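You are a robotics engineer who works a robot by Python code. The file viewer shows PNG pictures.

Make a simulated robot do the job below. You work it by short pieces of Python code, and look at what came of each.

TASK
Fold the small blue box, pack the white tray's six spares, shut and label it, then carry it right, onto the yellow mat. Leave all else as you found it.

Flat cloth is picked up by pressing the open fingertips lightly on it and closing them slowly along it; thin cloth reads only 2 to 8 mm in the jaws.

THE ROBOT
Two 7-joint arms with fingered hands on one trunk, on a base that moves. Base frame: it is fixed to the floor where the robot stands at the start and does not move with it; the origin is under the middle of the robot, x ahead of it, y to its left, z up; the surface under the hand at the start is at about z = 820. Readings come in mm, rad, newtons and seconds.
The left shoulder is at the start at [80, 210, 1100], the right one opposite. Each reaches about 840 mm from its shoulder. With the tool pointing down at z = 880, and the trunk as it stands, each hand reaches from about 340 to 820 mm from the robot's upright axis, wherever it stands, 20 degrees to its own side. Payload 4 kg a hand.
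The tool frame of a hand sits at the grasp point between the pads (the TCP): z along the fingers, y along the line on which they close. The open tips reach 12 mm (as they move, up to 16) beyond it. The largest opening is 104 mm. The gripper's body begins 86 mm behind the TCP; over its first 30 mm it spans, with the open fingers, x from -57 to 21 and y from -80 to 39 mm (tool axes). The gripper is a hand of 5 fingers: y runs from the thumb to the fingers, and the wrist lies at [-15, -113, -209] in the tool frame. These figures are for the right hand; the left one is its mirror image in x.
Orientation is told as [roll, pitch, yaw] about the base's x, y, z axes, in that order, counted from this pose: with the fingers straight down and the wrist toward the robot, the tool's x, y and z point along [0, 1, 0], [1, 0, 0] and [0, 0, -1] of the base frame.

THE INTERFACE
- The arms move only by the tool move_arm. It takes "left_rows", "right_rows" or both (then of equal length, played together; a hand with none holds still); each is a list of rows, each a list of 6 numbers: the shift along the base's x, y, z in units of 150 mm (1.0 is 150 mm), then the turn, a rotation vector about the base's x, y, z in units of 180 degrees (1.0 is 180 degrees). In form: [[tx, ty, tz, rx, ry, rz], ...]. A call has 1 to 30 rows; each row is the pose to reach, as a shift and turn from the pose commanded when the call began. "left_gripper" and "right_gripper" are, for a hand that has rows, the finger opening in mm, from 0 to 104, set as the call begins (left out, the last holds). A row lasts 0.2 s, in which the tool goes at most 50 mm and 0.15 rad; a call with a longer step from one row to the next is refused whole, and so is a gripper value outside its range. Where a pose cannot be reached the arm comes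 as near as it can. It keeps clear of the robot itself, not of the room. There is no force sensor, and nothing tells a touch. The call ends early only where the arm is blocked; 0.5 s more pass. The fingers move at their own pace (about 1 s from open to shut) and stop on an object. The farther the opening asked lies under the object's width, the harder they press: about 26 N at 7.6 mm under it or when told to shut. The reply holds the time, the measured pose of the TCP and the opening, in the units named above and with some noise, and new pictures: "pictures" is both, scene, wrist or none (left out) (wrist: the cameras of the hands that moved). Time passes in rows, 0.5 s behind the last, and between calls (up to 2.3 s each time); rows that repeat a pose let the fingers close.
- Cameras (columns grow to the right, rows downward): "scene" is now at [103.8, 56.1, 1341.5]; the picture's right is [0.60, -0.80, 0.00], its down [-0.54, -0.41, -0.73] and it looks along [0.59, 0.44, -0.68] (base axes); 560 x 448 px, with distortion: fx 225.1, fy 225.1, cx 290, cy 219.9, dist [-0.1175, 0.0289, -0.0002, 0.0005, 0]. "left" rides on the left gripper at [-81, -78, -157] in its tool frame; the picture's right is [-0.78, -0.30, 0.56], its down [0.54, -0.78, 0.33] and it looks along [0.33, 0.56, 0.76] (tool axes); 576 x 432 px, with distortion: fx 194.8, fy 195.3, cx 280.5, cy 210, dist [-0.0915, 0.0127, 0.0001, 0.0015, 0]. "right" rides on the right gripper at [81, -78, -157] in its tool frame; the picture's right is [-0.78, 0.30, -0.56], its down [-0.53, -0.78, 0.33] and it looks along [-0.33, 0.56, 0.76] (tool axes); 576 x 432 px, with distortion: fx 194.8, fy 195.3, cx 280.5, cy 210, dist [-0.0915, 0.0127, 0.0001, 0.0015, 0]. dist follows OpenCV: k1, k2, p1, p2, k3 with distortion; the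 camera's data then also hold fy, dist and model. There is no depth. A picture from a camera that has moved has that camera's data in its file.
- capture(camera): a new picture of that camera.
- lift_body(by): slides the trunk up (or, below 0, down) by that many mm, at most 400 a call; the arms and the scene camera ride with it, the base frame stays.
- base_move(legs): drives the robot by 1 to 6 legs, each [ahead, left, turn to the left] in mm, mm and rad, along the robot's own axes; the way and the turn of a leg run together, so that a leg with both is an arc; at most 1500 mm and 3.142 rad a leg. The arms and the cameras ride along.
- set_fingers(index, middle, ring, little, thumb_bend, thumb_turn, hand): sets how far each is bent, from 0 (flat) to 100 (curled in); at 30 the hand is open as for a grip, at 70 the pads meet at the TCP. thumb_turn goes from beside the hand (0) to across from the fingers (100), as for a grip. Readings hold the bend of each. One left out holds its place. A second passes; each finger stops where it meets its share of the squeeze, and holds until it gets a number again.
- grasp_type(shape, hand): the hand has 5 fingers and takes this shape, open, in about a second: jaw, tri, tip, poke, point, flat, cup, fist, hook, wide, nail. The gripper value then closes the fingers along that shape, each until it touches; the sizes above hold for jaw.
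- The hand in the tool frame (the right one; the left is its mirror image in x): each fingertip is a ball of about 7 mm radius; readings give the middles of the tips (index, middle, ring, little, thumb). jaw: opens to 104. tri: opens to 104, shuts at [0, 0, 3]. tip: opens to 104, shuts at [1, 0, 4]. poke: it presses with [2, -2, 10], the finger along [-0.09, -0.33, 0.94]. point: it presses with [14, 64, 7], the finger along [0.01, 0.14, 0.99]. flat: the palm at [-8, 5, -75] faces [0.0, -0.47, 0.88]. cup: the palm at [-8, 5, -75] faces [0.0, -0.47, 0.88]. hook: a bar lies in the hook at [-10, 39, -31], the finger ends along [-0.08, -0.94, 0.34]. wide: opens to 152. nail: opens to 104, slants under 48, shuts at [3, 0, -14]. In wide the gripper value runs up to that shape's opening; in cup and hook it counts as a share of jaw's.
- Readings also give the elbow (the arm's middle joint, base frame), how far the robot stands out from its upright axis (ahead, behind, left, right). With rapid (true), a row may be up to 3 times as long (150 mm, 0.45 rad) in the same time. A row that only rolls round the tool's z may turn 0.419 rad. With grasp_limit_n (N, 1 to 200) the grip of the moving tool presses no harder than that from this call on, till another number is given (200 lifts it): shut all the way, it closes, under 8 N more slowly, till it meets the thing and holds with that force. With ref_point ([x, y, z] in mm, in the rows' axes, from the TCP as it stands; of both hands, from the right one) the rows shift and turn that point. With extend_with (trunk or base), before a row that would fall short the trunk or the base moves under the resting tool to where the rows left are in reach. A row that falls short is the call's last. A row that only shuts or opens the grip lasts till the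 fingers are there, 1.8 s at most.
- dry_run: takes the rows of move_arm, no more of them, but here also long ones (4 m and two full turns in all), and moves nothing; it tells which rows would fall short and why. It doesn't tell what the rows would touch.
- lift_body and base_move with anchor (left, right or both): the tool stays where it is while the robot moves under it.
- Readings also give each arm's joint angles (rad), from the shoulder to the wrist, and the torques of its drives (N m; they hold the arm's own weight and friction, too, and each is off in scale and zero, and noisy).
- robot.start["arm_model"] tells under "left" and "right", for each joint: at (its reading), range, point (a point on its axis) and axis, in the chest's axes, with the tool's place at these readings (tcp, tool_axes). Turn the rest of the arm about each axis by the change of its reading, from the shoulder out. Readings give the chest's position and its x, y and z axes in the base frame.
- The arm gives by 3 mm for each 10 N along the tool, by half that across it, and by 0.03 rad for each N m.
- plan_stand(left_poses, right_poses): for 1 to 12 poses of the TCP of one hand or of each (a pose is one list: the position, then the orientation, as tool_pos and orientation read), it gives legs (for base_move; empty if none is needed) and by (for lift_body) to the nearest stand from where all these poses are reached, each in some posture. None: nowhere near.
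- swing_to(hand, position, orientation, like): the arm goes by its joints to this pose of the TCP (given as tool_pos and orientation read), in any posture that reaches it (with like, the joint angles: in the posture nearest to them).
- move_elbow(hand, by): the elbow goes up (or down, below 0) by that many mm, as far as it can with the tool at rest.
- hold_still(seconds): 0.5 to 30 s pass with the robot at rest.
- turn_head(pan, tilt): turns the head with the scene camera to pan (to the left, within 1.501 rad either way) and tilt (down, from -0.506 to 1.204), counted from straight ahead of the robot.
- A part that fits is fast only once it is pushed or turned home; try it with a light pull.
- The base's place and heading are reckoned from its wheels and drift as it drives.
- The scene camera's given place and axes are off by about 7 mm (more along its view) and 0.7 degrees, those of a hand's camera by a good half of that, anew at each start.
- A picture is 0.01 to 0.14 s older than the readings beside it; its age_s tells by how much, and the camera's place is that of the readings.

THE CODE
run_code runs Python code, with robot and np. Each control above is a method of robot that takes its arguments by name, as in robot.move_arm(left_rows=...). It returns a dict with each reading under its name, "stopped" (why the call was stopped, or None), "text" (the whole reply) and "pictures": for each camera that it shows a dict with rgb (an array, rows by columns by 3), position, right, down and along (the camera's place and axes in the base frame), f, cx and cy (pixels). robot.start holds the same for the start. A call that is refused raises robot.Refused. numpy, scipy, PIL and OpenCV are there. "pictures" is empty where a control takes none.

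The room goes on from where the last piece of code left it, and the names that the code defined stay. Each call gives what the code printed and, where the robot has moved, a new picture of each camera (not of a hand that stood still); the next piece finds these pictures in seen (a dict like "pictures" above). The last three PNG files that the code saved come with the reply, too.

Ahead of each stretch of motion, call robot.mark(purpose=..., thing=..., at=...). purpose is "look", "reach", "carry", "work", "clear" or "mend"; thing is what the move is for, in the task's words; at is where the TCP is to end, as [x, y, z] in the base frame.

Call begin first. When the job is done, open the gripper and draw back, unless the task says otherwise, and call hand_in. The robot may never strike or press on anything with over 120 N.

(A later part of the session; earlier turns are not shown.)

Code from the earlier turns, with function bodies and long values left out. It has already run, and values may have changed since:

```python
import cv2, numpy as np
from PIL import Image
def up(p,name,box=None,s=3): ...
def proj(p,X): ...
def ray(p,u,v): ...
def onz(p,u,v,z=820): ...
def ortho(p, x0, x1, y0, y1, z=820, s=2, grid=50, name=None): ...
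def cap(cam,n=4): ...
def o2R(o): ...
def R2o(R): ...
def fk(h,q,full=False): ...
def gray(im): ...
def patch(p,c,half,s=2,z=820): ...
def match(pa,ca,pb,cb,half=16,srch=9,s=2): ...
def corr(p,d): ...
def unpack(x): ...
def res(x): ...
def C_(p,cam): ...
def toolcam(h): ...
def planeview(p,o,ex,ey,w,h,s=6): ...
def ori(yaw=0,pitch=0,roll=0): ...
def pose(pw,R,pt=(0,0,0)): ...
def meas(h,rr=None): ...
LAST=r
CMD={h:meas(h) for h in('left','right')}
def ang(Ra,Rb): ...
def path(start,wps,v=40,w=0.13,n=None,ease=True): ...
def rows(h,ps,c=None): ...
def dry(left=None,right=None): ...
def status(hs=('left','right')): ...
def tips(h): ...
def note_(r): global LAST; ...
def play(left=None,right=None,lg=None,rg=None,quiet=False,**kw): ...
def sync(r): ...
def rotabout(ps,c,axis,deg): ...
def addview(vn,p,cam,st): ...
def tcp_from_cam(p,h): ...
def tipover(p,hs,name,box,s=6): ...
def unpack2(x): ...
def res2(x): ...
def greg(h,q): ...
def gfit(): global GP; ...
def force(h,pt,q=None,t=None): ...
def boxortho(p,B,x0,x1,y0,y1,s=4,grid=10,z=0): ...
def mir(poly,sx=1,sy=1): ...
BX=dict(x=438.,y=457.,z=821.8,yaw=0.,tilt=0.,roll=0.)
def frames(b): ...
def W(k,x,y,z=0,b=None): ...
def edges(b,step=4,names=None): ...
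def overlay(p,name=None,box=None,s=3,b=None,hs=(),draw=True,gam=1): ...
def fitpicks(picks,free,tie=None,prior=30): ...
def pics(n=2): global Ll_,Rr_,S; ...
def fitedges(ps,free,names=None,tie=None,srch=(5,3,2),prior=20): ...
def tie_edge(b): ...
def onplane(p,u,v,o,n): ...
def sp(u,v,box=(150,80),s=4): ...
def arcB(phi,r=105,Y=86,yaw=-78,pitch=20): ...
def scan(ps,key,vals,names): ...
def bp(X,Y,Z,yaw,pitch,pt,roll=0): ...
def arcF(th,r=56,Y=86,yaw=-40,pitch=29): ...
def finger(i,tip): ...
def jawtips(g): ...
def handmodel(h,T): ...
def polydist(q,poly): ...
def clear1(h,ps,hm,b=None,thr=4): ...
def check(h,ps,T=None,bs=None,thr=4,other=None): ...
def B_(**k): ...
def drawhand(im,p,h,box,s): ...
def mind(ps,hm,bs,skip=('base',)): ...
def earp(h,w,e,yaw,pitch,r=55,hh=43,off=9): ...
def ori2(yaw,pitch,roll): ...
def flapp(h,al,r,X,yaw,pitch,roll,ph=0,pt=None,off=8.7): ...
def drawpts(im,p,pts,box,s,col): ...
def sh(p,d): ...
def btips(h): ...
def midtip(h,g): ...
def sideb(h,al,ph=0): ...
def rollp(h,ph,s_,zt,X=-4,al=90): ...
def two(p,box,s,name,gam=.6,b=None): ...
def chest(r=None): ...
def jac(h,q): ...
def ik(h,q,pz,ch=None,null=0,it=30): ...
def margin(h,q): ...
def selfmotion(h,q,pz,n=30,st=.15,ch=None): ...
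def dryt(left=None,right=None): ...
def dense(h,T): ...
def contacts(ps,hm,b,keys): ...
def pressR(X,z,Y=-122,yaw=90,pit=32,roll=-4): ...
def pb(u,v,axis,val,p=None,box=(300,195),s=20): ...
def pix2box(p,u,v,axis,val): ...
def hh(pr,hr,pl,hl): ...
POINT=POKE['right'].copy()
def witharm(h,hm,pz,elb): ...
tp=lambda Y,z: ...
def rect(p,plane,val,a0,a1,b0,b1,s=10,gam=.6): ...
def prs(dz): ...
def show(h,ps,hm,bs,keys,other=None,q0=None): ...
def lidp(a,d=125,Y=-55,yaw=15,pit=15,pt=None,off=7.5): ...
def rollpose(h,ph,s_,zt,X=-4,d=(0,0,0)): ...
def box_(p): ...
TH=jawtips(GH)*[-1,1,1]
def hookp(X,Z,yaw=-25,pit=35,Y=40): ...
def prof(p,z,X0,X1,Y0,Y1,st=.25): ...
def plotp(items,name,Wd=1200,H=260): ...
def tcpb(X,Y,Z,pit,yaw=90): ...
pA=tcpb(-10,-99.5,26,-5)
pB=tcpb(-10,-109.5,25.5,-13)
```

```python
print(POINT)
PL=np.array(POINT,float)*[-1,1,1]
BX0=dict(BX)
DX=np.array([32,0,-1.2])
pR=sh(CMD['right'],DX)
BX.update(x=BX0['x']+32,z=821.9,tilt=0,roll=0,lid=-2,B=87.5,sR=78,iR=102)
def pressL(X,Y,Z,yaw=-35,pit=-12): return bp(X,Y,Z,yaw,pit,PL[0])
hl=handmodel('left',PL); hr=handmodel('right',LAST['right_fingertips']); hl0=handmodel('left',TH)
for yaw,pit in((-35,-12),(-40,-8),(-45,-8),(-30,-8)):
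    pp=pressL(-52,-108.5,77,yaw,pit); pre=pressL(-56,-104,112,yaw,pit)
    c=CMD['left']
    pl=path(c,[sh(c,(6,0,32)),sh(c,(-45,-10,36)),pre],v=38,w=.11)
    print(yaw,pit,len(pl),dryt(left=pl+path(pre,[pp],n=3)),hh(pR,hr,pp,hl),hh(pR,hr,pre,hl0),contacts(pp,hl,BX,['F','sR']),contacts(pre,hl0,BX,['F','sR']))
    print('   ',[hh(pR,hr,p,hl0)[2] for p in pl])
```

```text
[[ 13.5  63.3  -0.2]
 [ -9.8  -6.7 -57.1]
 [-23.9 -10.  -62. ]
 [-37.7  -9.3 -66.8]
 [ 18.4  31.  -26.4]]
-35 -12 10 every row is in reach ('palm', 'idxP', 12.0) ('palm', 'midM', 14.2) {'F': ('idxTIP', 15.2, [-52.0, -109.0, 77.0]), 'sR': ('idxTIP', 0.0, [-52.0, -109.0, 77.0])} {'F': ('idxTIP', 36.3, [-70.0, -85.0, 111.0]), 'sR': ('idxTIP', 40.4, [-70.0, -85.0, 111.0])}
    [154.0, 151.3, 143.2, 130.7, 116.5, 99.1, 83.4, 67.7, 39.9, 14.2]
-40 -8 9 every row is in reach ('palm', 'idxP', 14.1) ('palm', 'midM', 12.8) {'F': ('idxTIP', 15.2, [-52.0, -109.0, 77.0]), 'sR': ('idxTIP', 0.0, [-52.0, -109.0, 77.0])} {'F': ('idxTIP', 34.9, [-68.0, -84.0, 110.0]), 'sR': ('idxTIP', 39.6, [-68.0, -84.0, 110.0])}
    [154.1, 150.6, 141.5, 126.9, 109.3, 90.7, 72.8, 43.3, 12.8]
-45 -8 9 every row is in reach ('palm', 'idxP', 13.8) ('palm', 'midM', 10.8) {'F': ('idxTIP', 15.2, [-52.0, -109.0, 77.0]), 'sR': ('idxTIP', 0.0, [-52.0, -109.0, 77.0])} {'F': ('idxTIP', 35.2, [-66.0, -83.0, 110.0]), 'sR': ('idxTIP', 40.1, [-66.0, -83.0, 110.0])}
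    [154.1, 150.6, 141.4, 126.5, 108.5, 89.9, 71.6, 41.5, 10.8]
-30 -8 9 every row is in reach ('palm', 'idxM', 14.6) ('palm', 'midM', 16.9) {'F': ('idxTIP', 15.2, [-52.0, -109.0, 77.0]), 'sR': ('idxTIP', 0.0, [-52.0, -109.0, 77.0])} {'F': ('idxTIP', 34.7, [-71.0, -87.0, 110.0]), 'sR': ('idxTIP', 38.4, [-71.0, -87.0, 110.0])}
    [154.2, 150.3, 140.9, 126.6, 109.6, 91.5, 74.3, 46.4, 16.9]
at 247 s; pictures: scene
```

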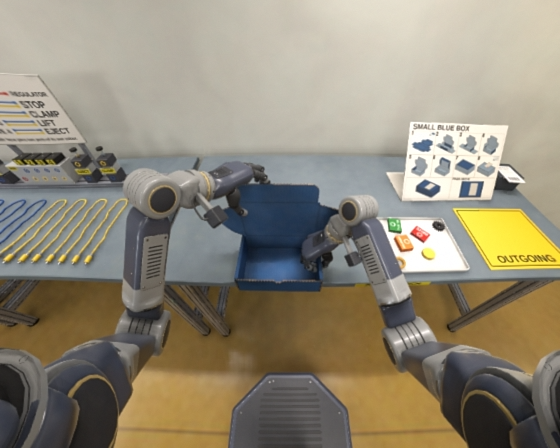

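```python
yaw,pit=-33,-10
pre=pressL(-62,-103,106,yaw,pit); c=CMD['left']
robot.mark(purpose='reach',thing='top of the right side wall',at=pre[0].round().tolist())
pl=path(c,[sh(c,(5,0,34)),sh(c,(-45,-10,38)),pre],v=36,w=.11)
pr=[CMD['right']]*3+path(CMD['right'],[pR],n=5)
print(len(pl),[round(hh(pr[min(i,len(pr)-1)],hr,p,hl0)[2]) for i,p in enumerate(pl)])
play(left=pl,right=pr)
note_(robot.grasp_type(shape='point',hand='left'))
pics(4)
fitedges([S,Rr_,Ll_],['x','y','z','yaw','tilt','roll','F','B','lid','T','dL','dR'],names=['base','F','B','lid','T','oL','sL','dL','dR'],srch=(7,4,2,2))
Rb,tb=frames(BX)['base']
print(btips('left'),btips('right'),force('right',[0,0,0]))
overlay(Ll_,'l.png',None,2,gam=.7,hs=['left'])
overlay(Rr_,'r.png',(130,60,400,320),4,gam=.6,hs=['left'])
```

```text
10 [160, 158, 145, 134, 118, 100, 86, 72, 43, 19]
left tcp [383.7 419.8 939.2] err [-1.7 -3.7  0.5] rot [-0.3  0.   0.1] gap 69.8 q [0.166, 0.822, -1.082, 1.913, 0.567, -1.782, 0.623] elb [281.6, 717.3, 988.8]
right tcp [480.9 365.3 846.7] err [-1.9 -1.1  0.5] rot [ 0.1 -0.2  0.1] gap 12.3 q [0.173, 0.634, -0.478, 1.393, 0.696, -1.775, -1.089] elb [239.5, 204.6, 947.7]
{'x': 490.4, 'y': 478.3, 'z': 821.1, 'yaw': 0.1, 'tilt': -0.6, 'roll': 0.1, 'F': 89.0, 'B': 84.8, 'lid': 2.6, 'T': -7.6, 'dL': 5.1, 'dR': -15.7} med 0.25 976
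[[ -61.1 -106.5  108.6]
 [-100.5  -51.7  172.6]
 [ -95.7  -37.   175.4]
 [ -86.8  -26.8  179.4]
 [ -87.5  -93.6  138.5]] [[ -15.3 -101.6   21.1]
 [   2.1 -101.4   21.9]
 [  18.   -99.7   25. ]
 [  33.2  -99.3   35.5]
 [  -9.5 -120.3   27.2]] (array([ 0.4, -2. ,  1.7]), array([-0.64,  0.79, -0.2 , -0.92, -0.04, -0.08, -0.01]))
at 251 s; pictures: scene, right, left, l.png, r.png
```

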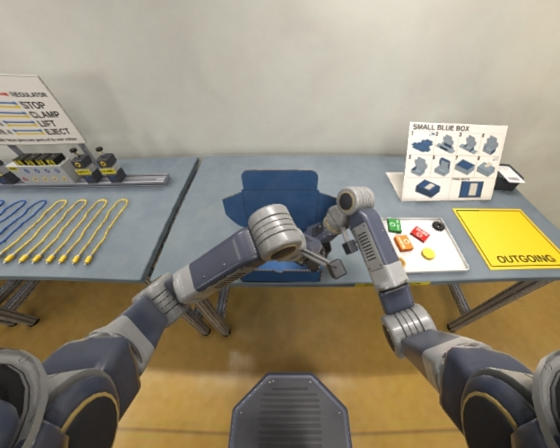

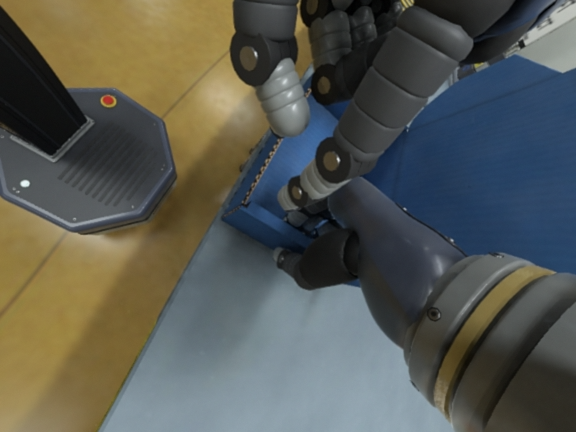

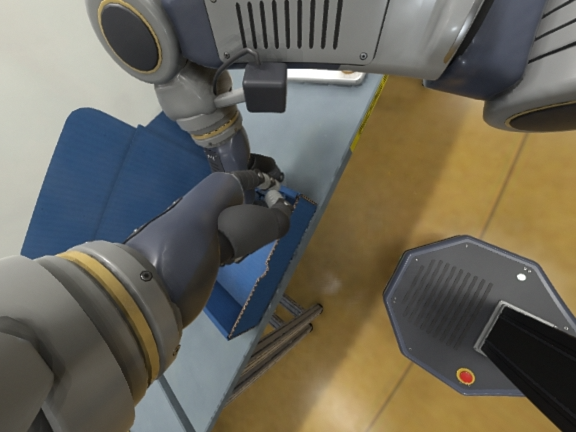

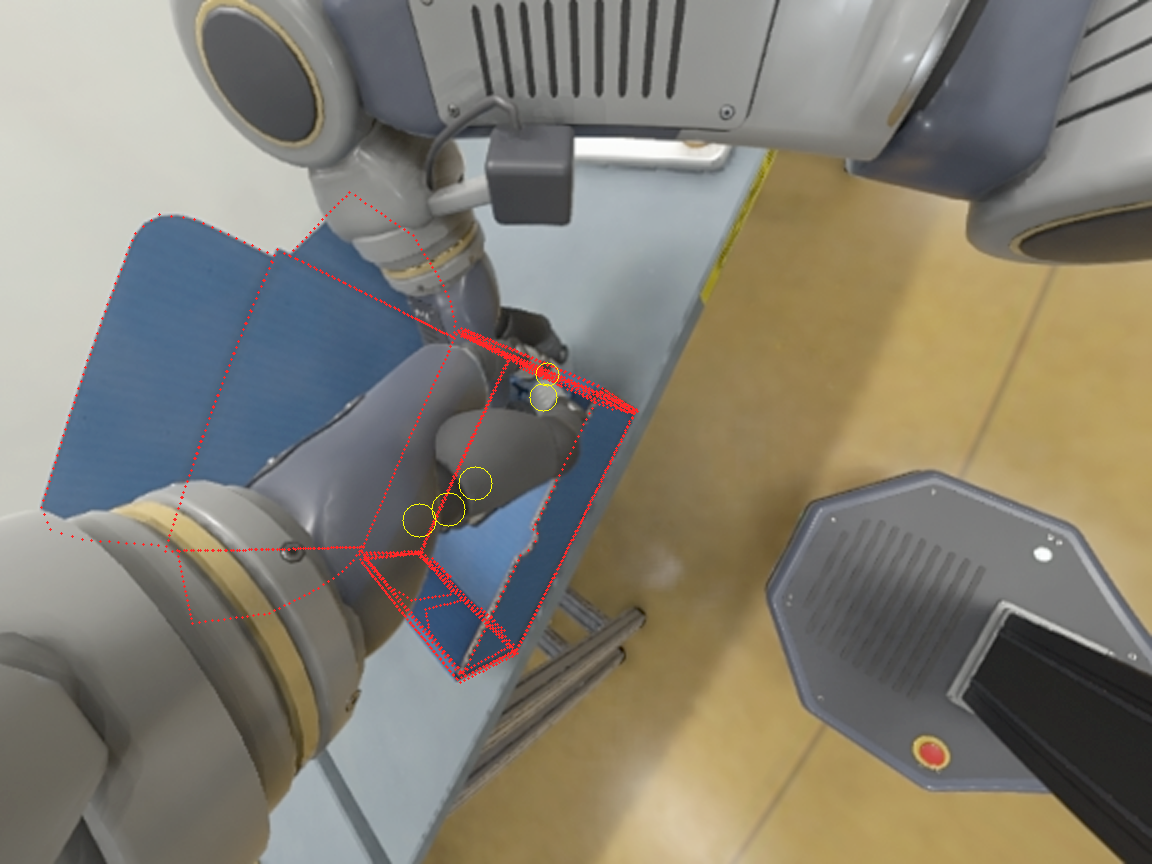

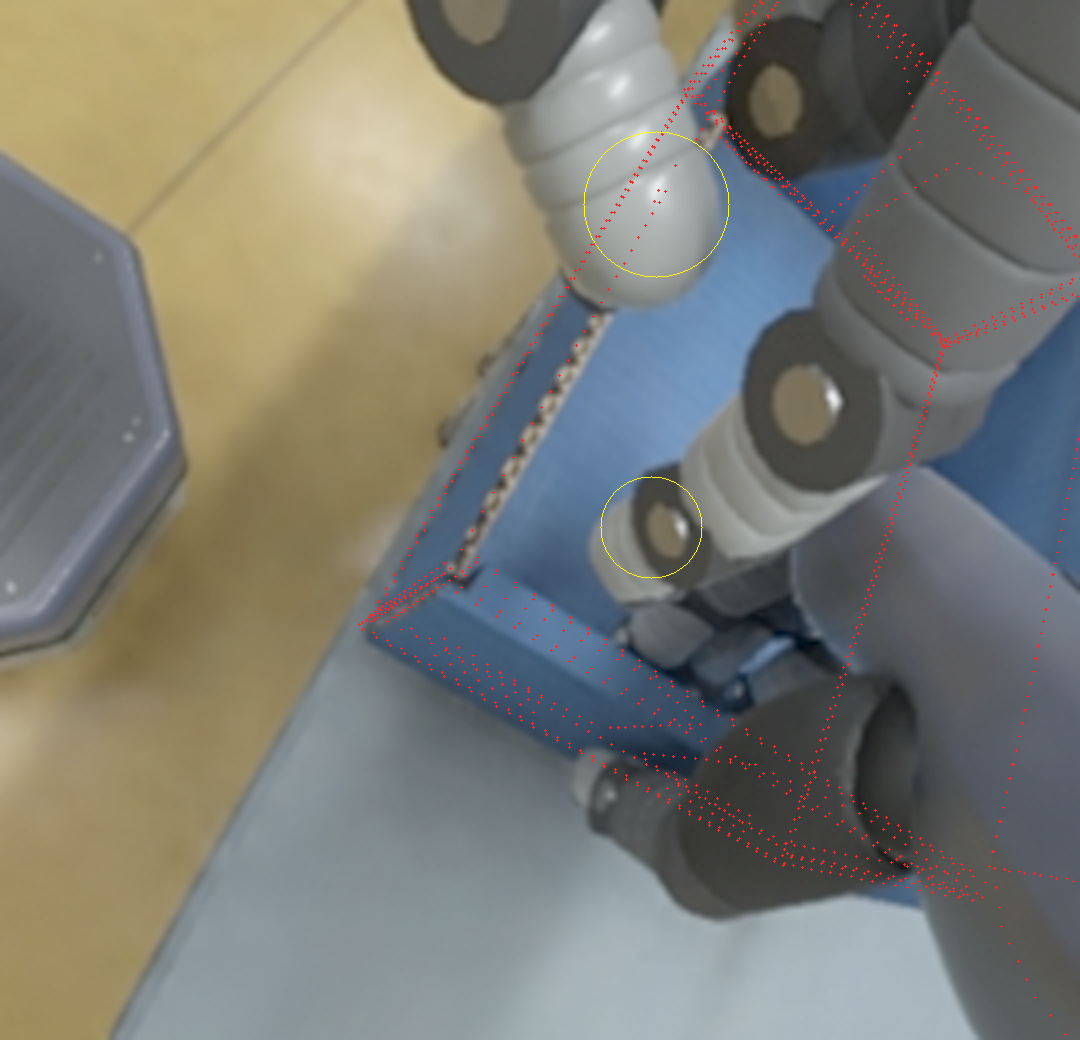

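```python
for p in (S,Rr_,Ll_): print(box_(p['position']))
pics(5)
Image.fromarray(np.vstack([rect(Ll_,'z',70,-90,-10,-135,-85,10),rect(Ll_,'z',108.6,-90,-10,-135,-85,10)])).save('c.png')
plotp([('R strip',prof(Rr_,69,-65,-45,-130,-90)),('L strip',prof(Ll_,69,-70,-60,-130,-90))],'a.png',H=200)
print(box_(bp(-62,-103,106,-33,-10,PL[0])[0]),box_(CMD['left'][0]+CMD['left'][1]@PL[0]),LAST['left_fingertips'])
```

```text
[-379.5  -25.1  608.1]
[ -97.6 -155.5  194.7]
[-199.3  -96.6  290.5]
[-107.1  -57.7  116.2] [ -61.8 -100.4  106.3] [[-14.2, 66.1, -2.1], [9.6, -6.7, -54.9], [24.5, -11.2, -57.0], [37.9, -10.2, -61.2], [-18.1, 32.5, -26.8]]
at 251 s; pictures: c.png, a.png
```

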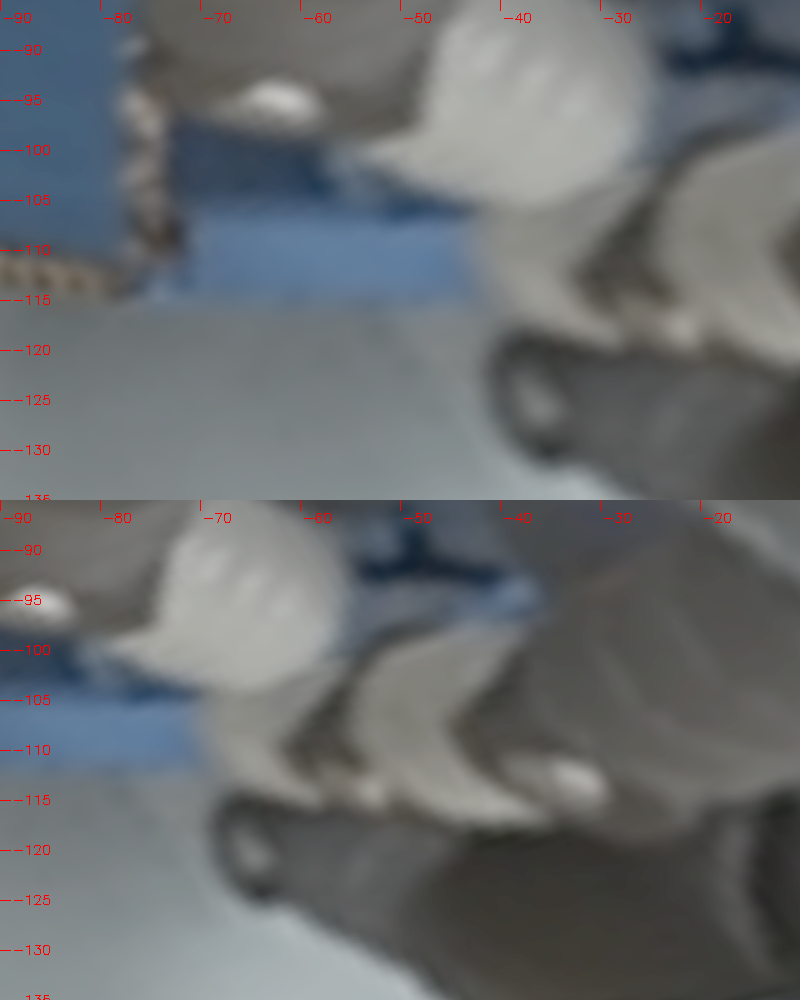

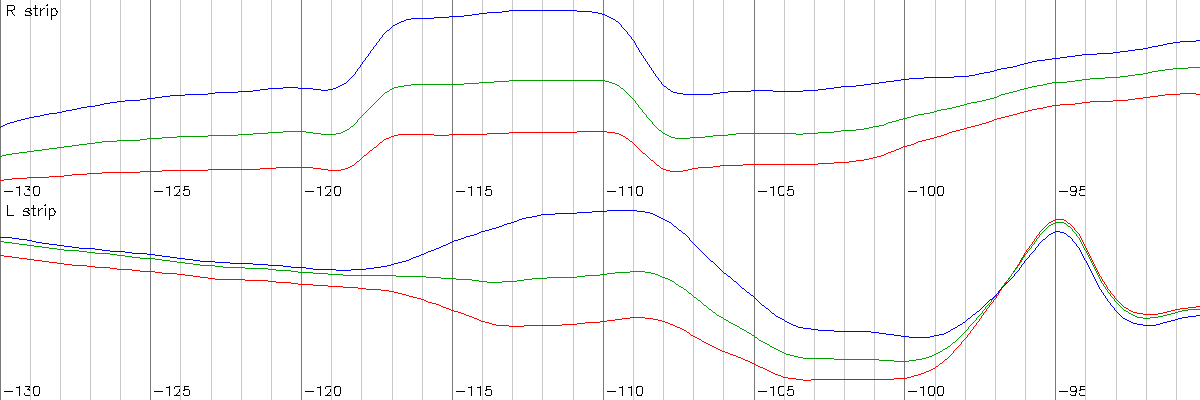

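```python
t0=btips('left')[0]
d=Rb@np.array([-53-t0[0],-0.8,78.5-t0[2]])
pc=sh(CMD['left'],d)
robot.mark(purpose='work',thing='top of the right side wall',at=sh(pc,(0,0,-6))[0].round().tolist())
play(left=path(CMD['left'],[pc],n=3),right=[CMD['right']],rg=0,grasp_limit_n=11)
pics(4)
print(btips('left')[0],btips('right'),force('left',PL[0]),force('right',[0,0,0]))
Image.fromarray(np.vstack([rect(Ll_,'z',70,-90,-10,-135,-85,10),rect(Ll_,'z',78,-90,-10,-135,-85,10)])).save('c.png')
overlay(Rr_,'r.png',(200,150,330,280),7,gam=.6,hs=['left'],draw=False)
```

```text
left tcp [391.2 422.6 910.5] err [-2.  -0.1  2. ] rot [-0.3  0.   0.1] gap 0.0 q [0.215, 0.752, -1.134, 1.873, 0.506, -1.695, 0.574] elb [266.5, 720.8, 973.4]
right tcp [480.6 365.5 846.8] err [-2.2 -0.9  0.6] rot [-0.  -0.2 -0. ] gap 11.5 q [0.173, 0.634, -0.48, 1.393, 0.695, -1.775, -1.087] elb [237.6, 207.3, 949.5]
[ -55.8 -101.    78.6] [[ -16.5 -101.1   19.8]
 [   0.8 -100.5   21.1]
 [  17.2  -99.    23.3]
 [  31.7 -101.2   34.8]
 [  -9.4 -120.8   25.3]] (array([ 0.7, -0.2, -0.8]), array([-0.89,  0.18,  0.58, -0.34, -0.02, -0.1 ,  0.12])) (array([ 0.7, -1. ,  1. ]), array([-0.41,  0.46, -0.11, -0.52, -0.02, -0.06, -0.09]))
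at 252 s; pictures: scene, left, c.png, r.png
```

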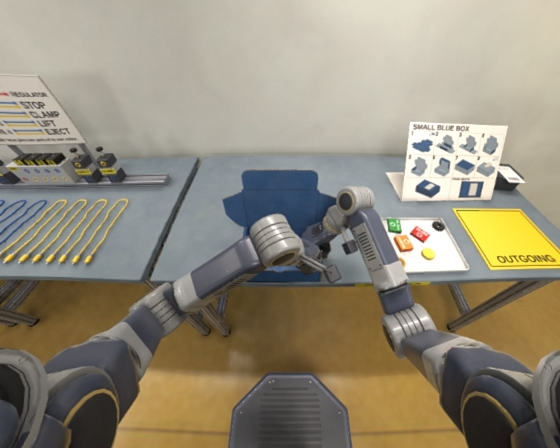

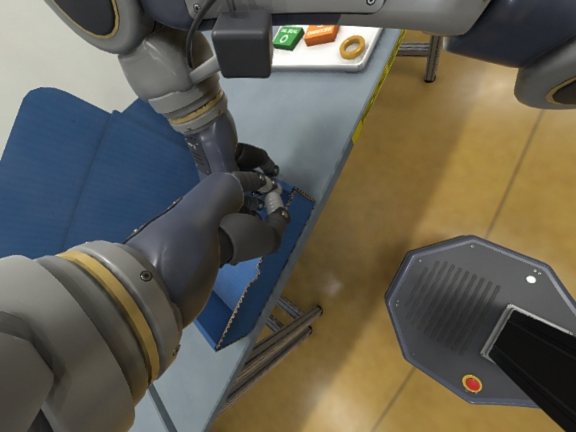

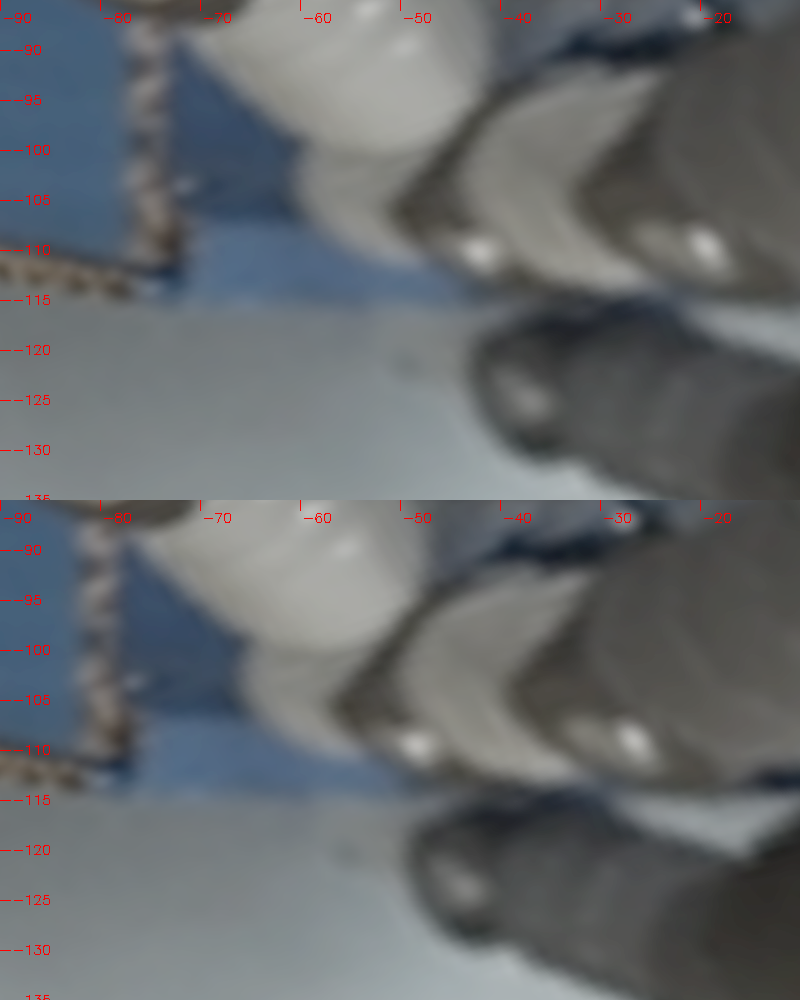

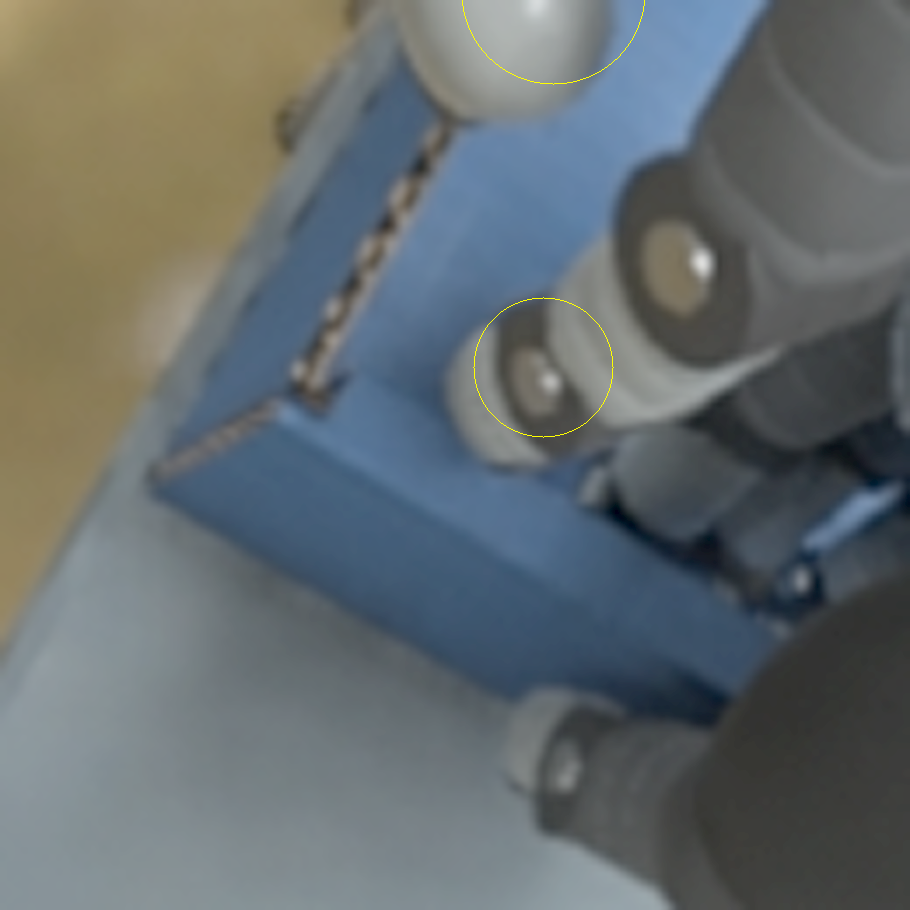

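```python
pc=sh(CMD['left'],Rb@np.array([4,-6,-2.0]))
play(left=[pc],grasp_limit_n=200)
pics(4)
print(btips('left')[0],force('left',PL[0]),force('right',[0,0,0]))
Image.fromarray(np.vstack([rect(Ll_,'z',70,-90,-10,-135,-85,10),rect(Ll_,'z',77,-90,-10,-135,-85,10)])).save('c.png')
overlay(Rr_,'r.png',(200,150,330,280),7,gam=.6,hs=['left'],draw=False)
```

```text
left tcp [395.3 415.6 908.6] err [-1.9 -1.1  2.1] rot [-0.9 -0.3  0.3] gap 95.8 q [0.201, 0.754, -1.133, 1.855, 0.499, -1.674, 0.576] elb [271.6, 722.2, 972.9]
[ -53.  -106.    76.7] (array([-1.5,  2. ,  5.6]), array([-0.78,  0.11,  0.49, -0.25, -0.02, -0.09,  0.19])) (array([ 1.2, -2.1,  1.5]), array([-0.48,  0.33, -0.59,  0.05, -0.11, -0.05, -0.08]))
at 253 s; pictures: scene, left, c.png, r.png
```

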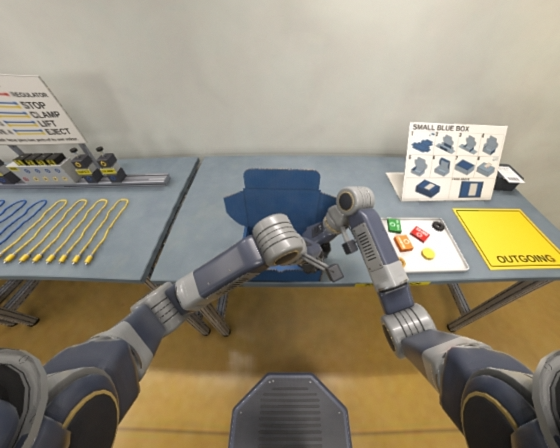

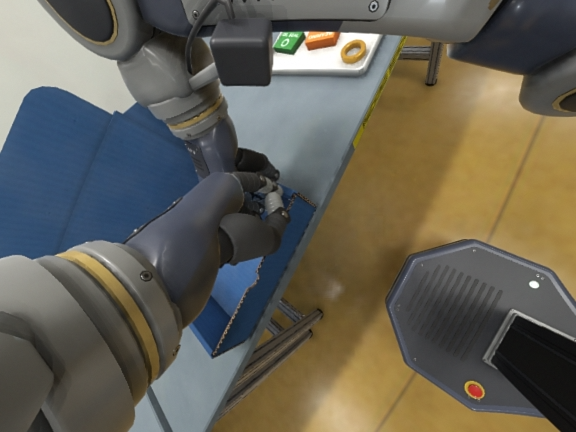

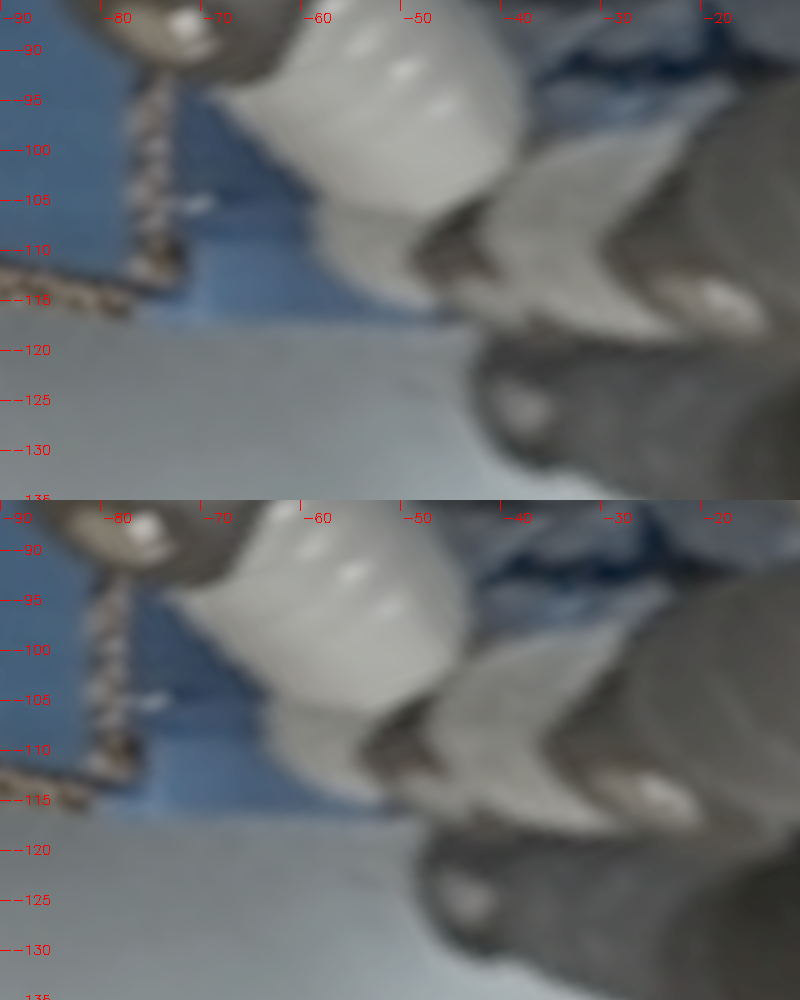

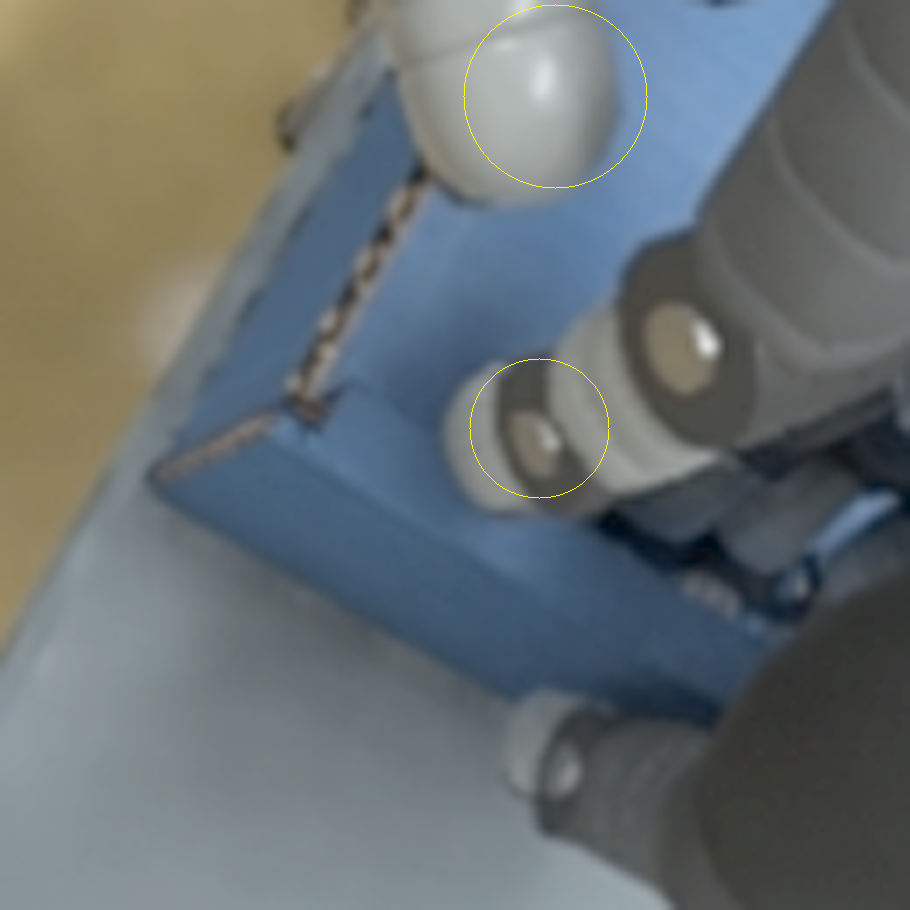

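```python
pc0=CMD['left']
pp=sh(pc0,Rb@(np.array([-.13,.16,-1.0])*14))
play(left=path(pc0,[pp],n=3))
pics(4)
print(btips('left')[0],btips('right'),LAST['right_finger_gap'],force('left',PL[0]),force('right',[0,0,0]))
Image.fromarray(np.vstack([rect(Ll_,'z',70,-90,-10,-135,-85,10),rect(Ll_,'z',75,-90,-10,-135,-85,10)])).save('c.png')
overlay(Rr_,'r.png',(200,150,330,280),7,gam=.6,hs=['left'],draw=False)
plotp([('R strip',prof(Rr_,69,-70,-65,-130,-90)),('R strip',prof(Rr_,69,-40,-25,-130,-90))],'a.png',H=200)
```

```text
left tcp [393.4 413.7 903.7] err [-1.8 -5.3 11.2] rot [-2.8 -2.2 -0.2] gap 95.8 q [0.25, 0.703, -1.162, 1.88, 0.457, -1.611, 0.55] elb [254.6, 725.3, 963.0]
[ -54.3 -112.    75.9] [[ -15.3 -102.6   19.3]
 [   1.8 -102.    20.5]
 [  18.1 -102.3   23.6]
 [  32.1 -102.1   35.3]
 [  -9.2 -123.6   25.2]] 9.5 (array([-6.3,  3.5, 23.7]), array([-0.66,  0.08,  0.38, -0.15, -0.02, -0.08,  0.21])) (array([ 2.2, -4.7,  0.7]), array([-0.07,  0.2 , -0.65,  0.1 , -0.04, -0.02, -0.06]))
at 254 s; pictures: scene, left, c.png, r.png, a.png
```

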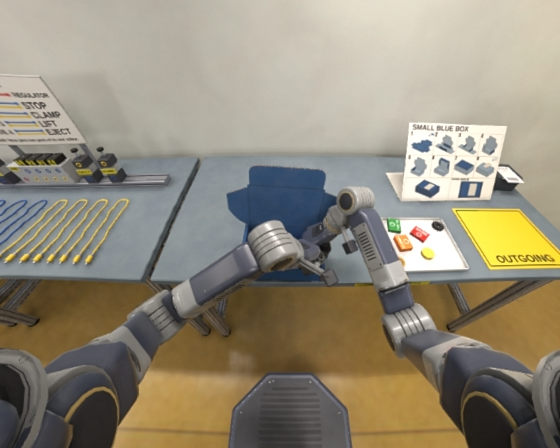

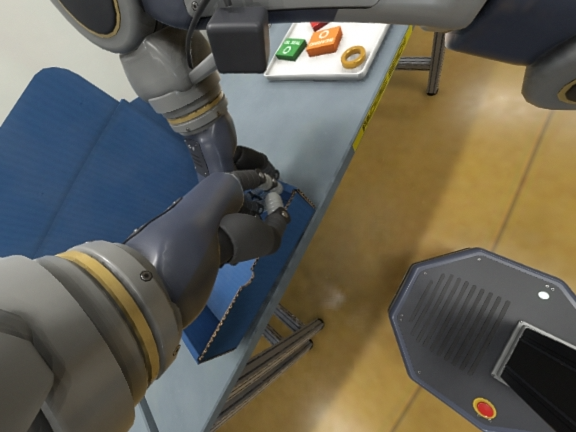

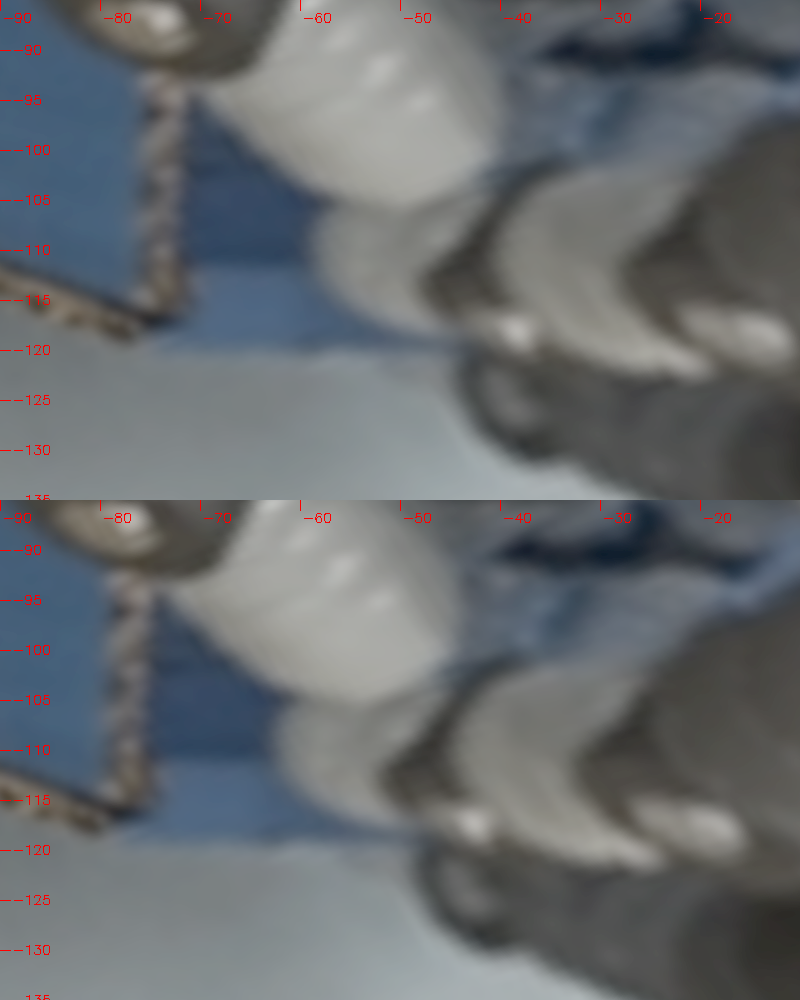

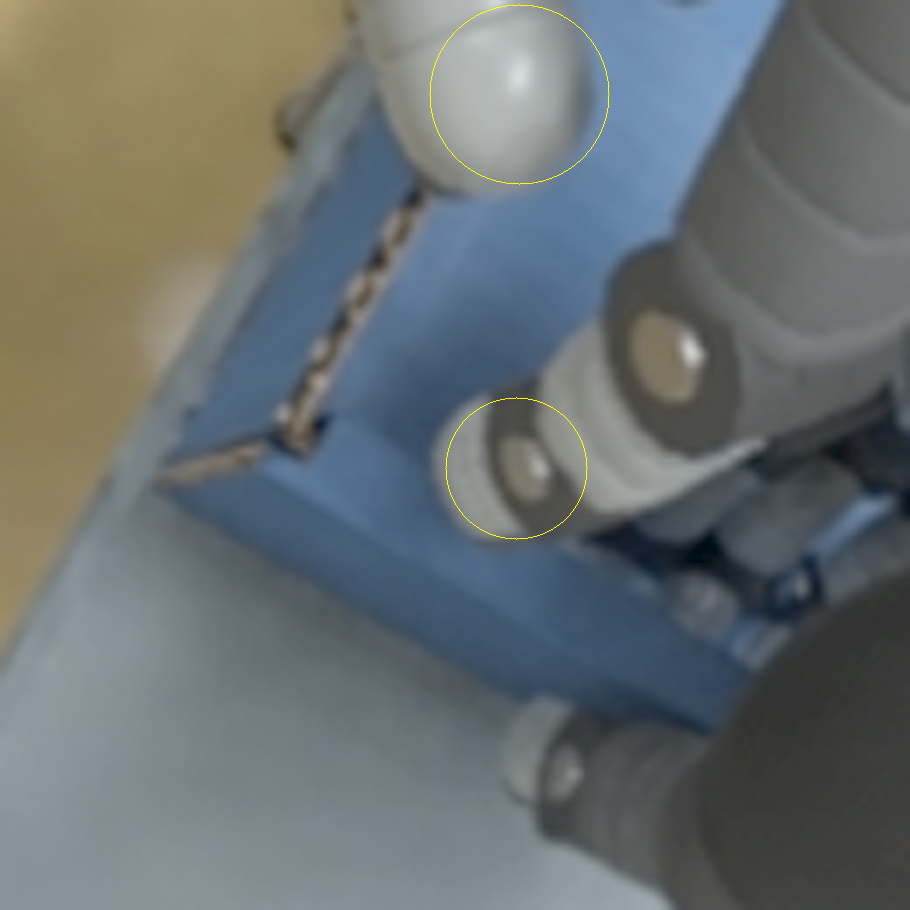

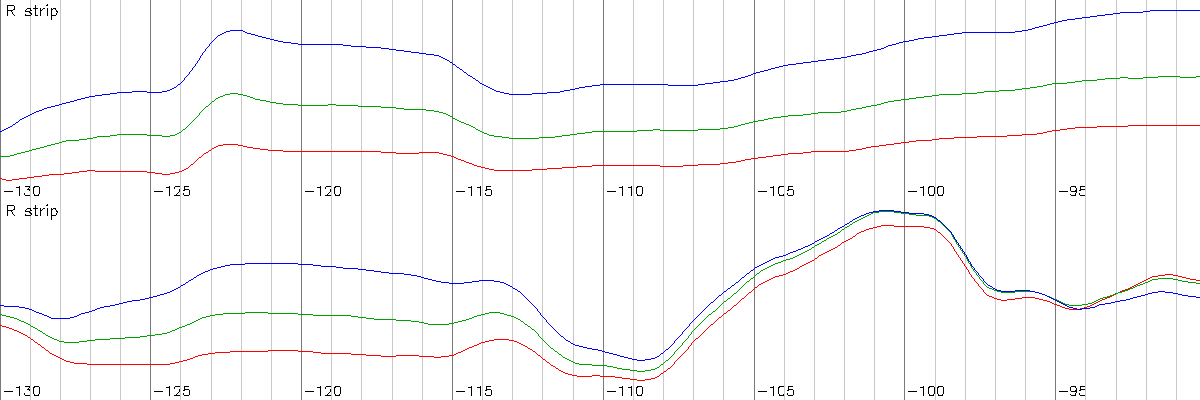

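```python
pp2=sh(CMD['left'],Rb@np.array([0,6.5,0]))
play(left=path(CMD['left'],[pp2],n=2)+[pp2],right=[CMD['right']],rg=0,grasp_limit_n=200)
pics(5)
fitedges([S,Rr_,Ll_],['x','y','z','yaw','tilt','roll','F','B','lid','T'],names=['base','F','B','lid','T','oL','sL','dL'],srch=(6,4,2,2))
Rb,tb=frames(BX)['base']
print(btips('left')[0],btips('right'),LAST['right_finger_gap'],force('left',PL[0]),force('right',[0,0,0]))
Image.fromarray(np.vstack([rect(Ll_,'z',70,-90,-10,-135,-85,10)])).save('c.png')
overlay(Rr_,'r.png',(200,150,330,280),7,gam=.6,hs=['left'],draw=False)
plotp([('R strip',prof(Rr_,69,-70,-65,-130,-90)),('L strip',prof(Ll_,69,-70,-63,-130,-90))],'a.png',H=200)
```

```text
left tcp [394.4 423.4 902.4] err [-0.8 -2.1  9.9] rot [-3.1 -2.4 -0.7] gap 0.0 q [0.276, 0.691, -1.168, 1.895, 0.459, -1.606, 0.529] elb [248.9, 732.7, 965.4]
right tcp [480.2 365.9 847.9] err [-2.6 -0.5  1.7] rot [-0.1 -0.3  0. ] gap 8.0 q [0.173, 0.637, -0.478, 1.381, 0.695, -1.77, -1.093] elb [238.9, 205.8, 947.8]
{'x': 490.0, 'y': 477.2, 'z': 822.8, 'yaw': 0.3, 'tilt': -0.9, 'roll': 0.0, 'F': 88.8, 'B': 87.4, 'lid': -0.3, 'T': -5.7} med 0.26 872
[ -54.7 -100.9   72. ] [[ -16.2 -100.2   17.9]
 [   0.2 -100.6   19.8]
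 [  16.   -99.5   22.8]
 [  31.1  -99.9   34.3]
 [ -10.6 -118.6   24.6]] 8.0 (array([-7. ,  1.8, 24.3]), array([-0.17, -0.77,  0.21,  0.34, -0.11, -0.02,  0.15])) (array([ 2.7, -1.8, -0.4]), array([-0.6 ,  0.6 , -0.39, -0.48, -0.07, -0.08, -0.12]))
at 255 s; pictures: scene, left, c.png, r.png, a.png
```

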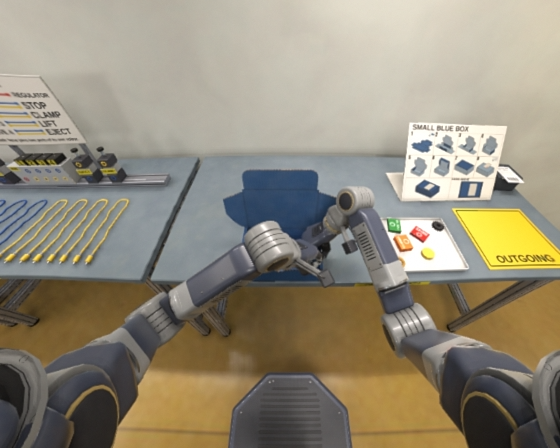

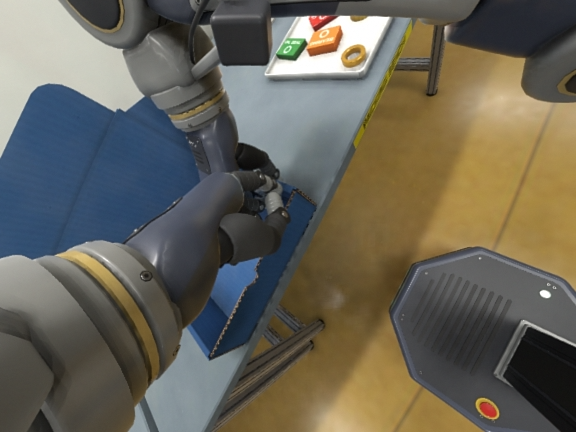

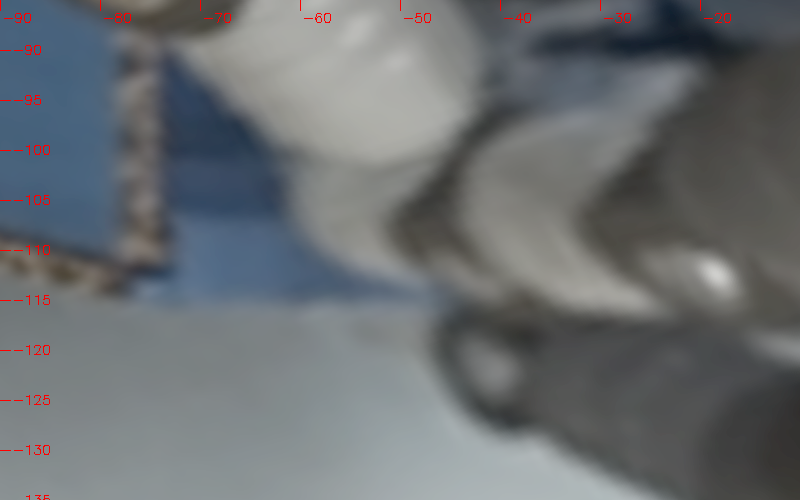

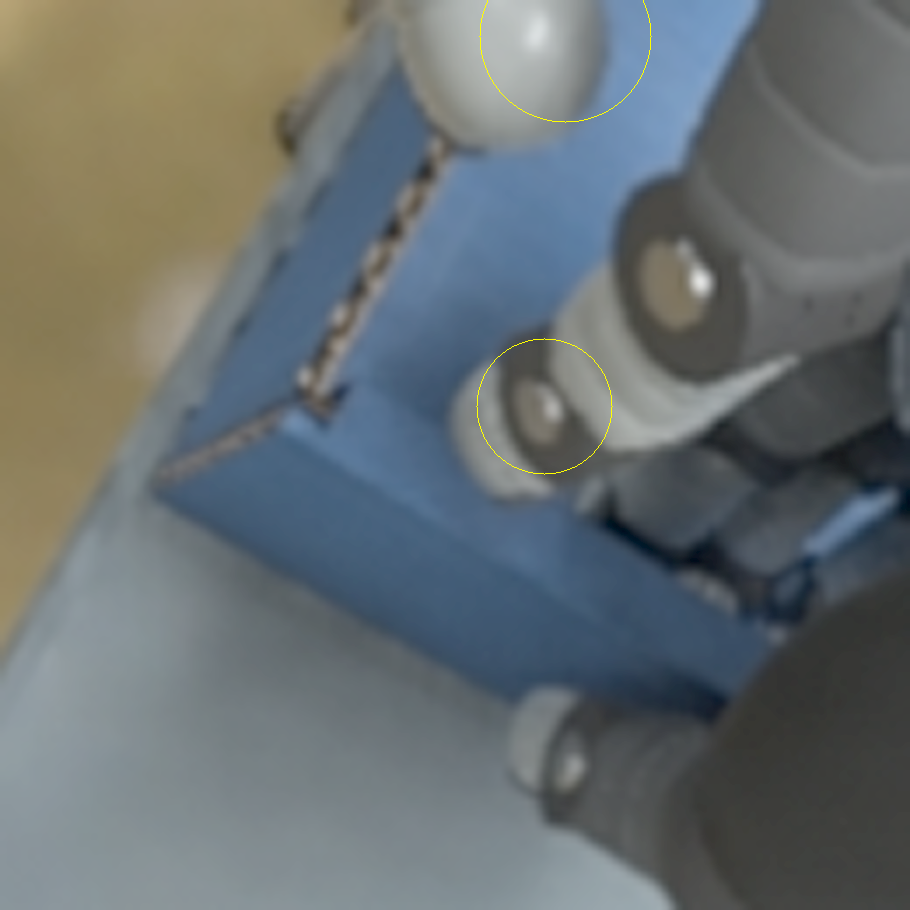

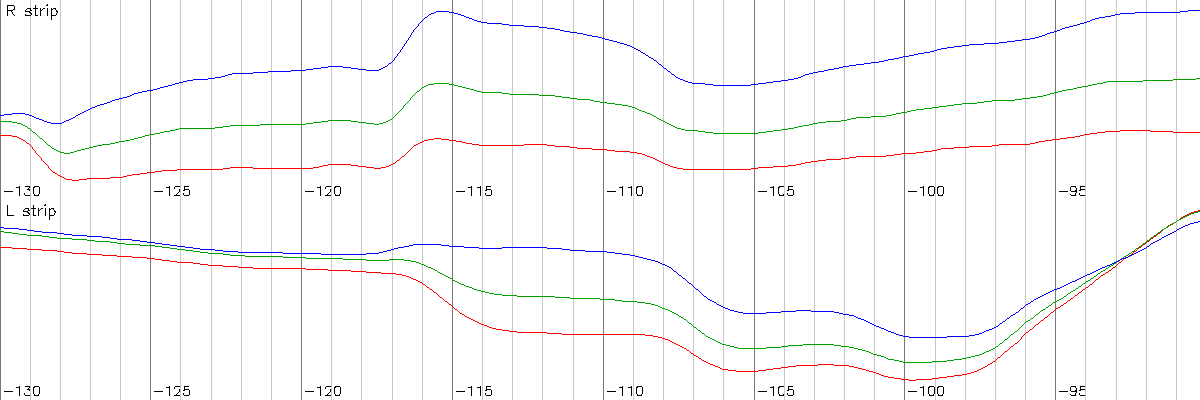

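```python
c=CMD['left']
park=(np.array([330,720,1010.]),ori(-30,5))
pl=path(c,[sh(pc0,(0,0,8)),sh(pc0,(-12,25,55)),park],v=40,w=.11)
print(dryt(left=pl)); check('left',pl[2:],thr=5,other=([CMD['right']],None))
robot.mark(purpose='clear',thing='right side wall of the blue box',at=park[0].round().tolist())
play(left=pl[:4],quiet=True)
play(left=pl[4:],right=path(CMD['right'],[sh(CMD['right'],(0,3,2))],n=2),rg=44)
pics(5)
BX.update(oR=89.5,sR=90.5,iR=90)
fitedges([S,Rr_,Ll_],['x','y','z','yaw','tilt','roll','F','B','lid','T','dL','dR'],names=['base','F','B','lid','T','oL','sL','dL','dR'],srch=(6,4,2,2))
Rb,tb=frames(BX)['base']
print(btips('right'))
overlay(Ll_,'l.png',None,2,gam=.6,draw=False)
overlay(Rr_,'r.png',(190,130,380,310),5,gam=.6,draw=False)
two(S,(215,160,355,300),5,'s.png')
```

```text
every row is in reach
left tcp [ 327.   722.2 1008.6] err [-3.   2.2 -1.4] rot [-0.1  0.2  0. ] gap 96.4 q [1.648, 0.719, -0.99, 2.334, 1.319, -1.761, -0.218] elb [43.6, 847.7, 968.8]
right tcp [481.2 369.2 847.6] err [-1.6 -0.2 -0.6] rot [-0.1 -0.1 -0. ] gap 43.4 q [0.166, 0.635, -0.48, 1.386, 0.693, -1.768, -1.08] elb [239.1, 207.3, 949.4]
{'x': 493.9, 'y': 479.8, 'z': 819.6, 'yaw': -1.3, 'tilt': 1.1, 'roll': -0.3, 'F': 90.1, 'B': 85.2, 'lid': 0.1, 'T': -4.2, 'dL': 6.7, 'dR': -0.4} med 0.26 1788
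[[ -15.6  -83.4   17.4]
 [   1.2  -83.7   15.9]
 [  18.2  -83.2   21.4]
 [  32.4  -76.9   32.8]
 [ -10.  -141.1   31.5]]
at 258 s; pictures: scene, right, left, l.png, r.png, s.png
```

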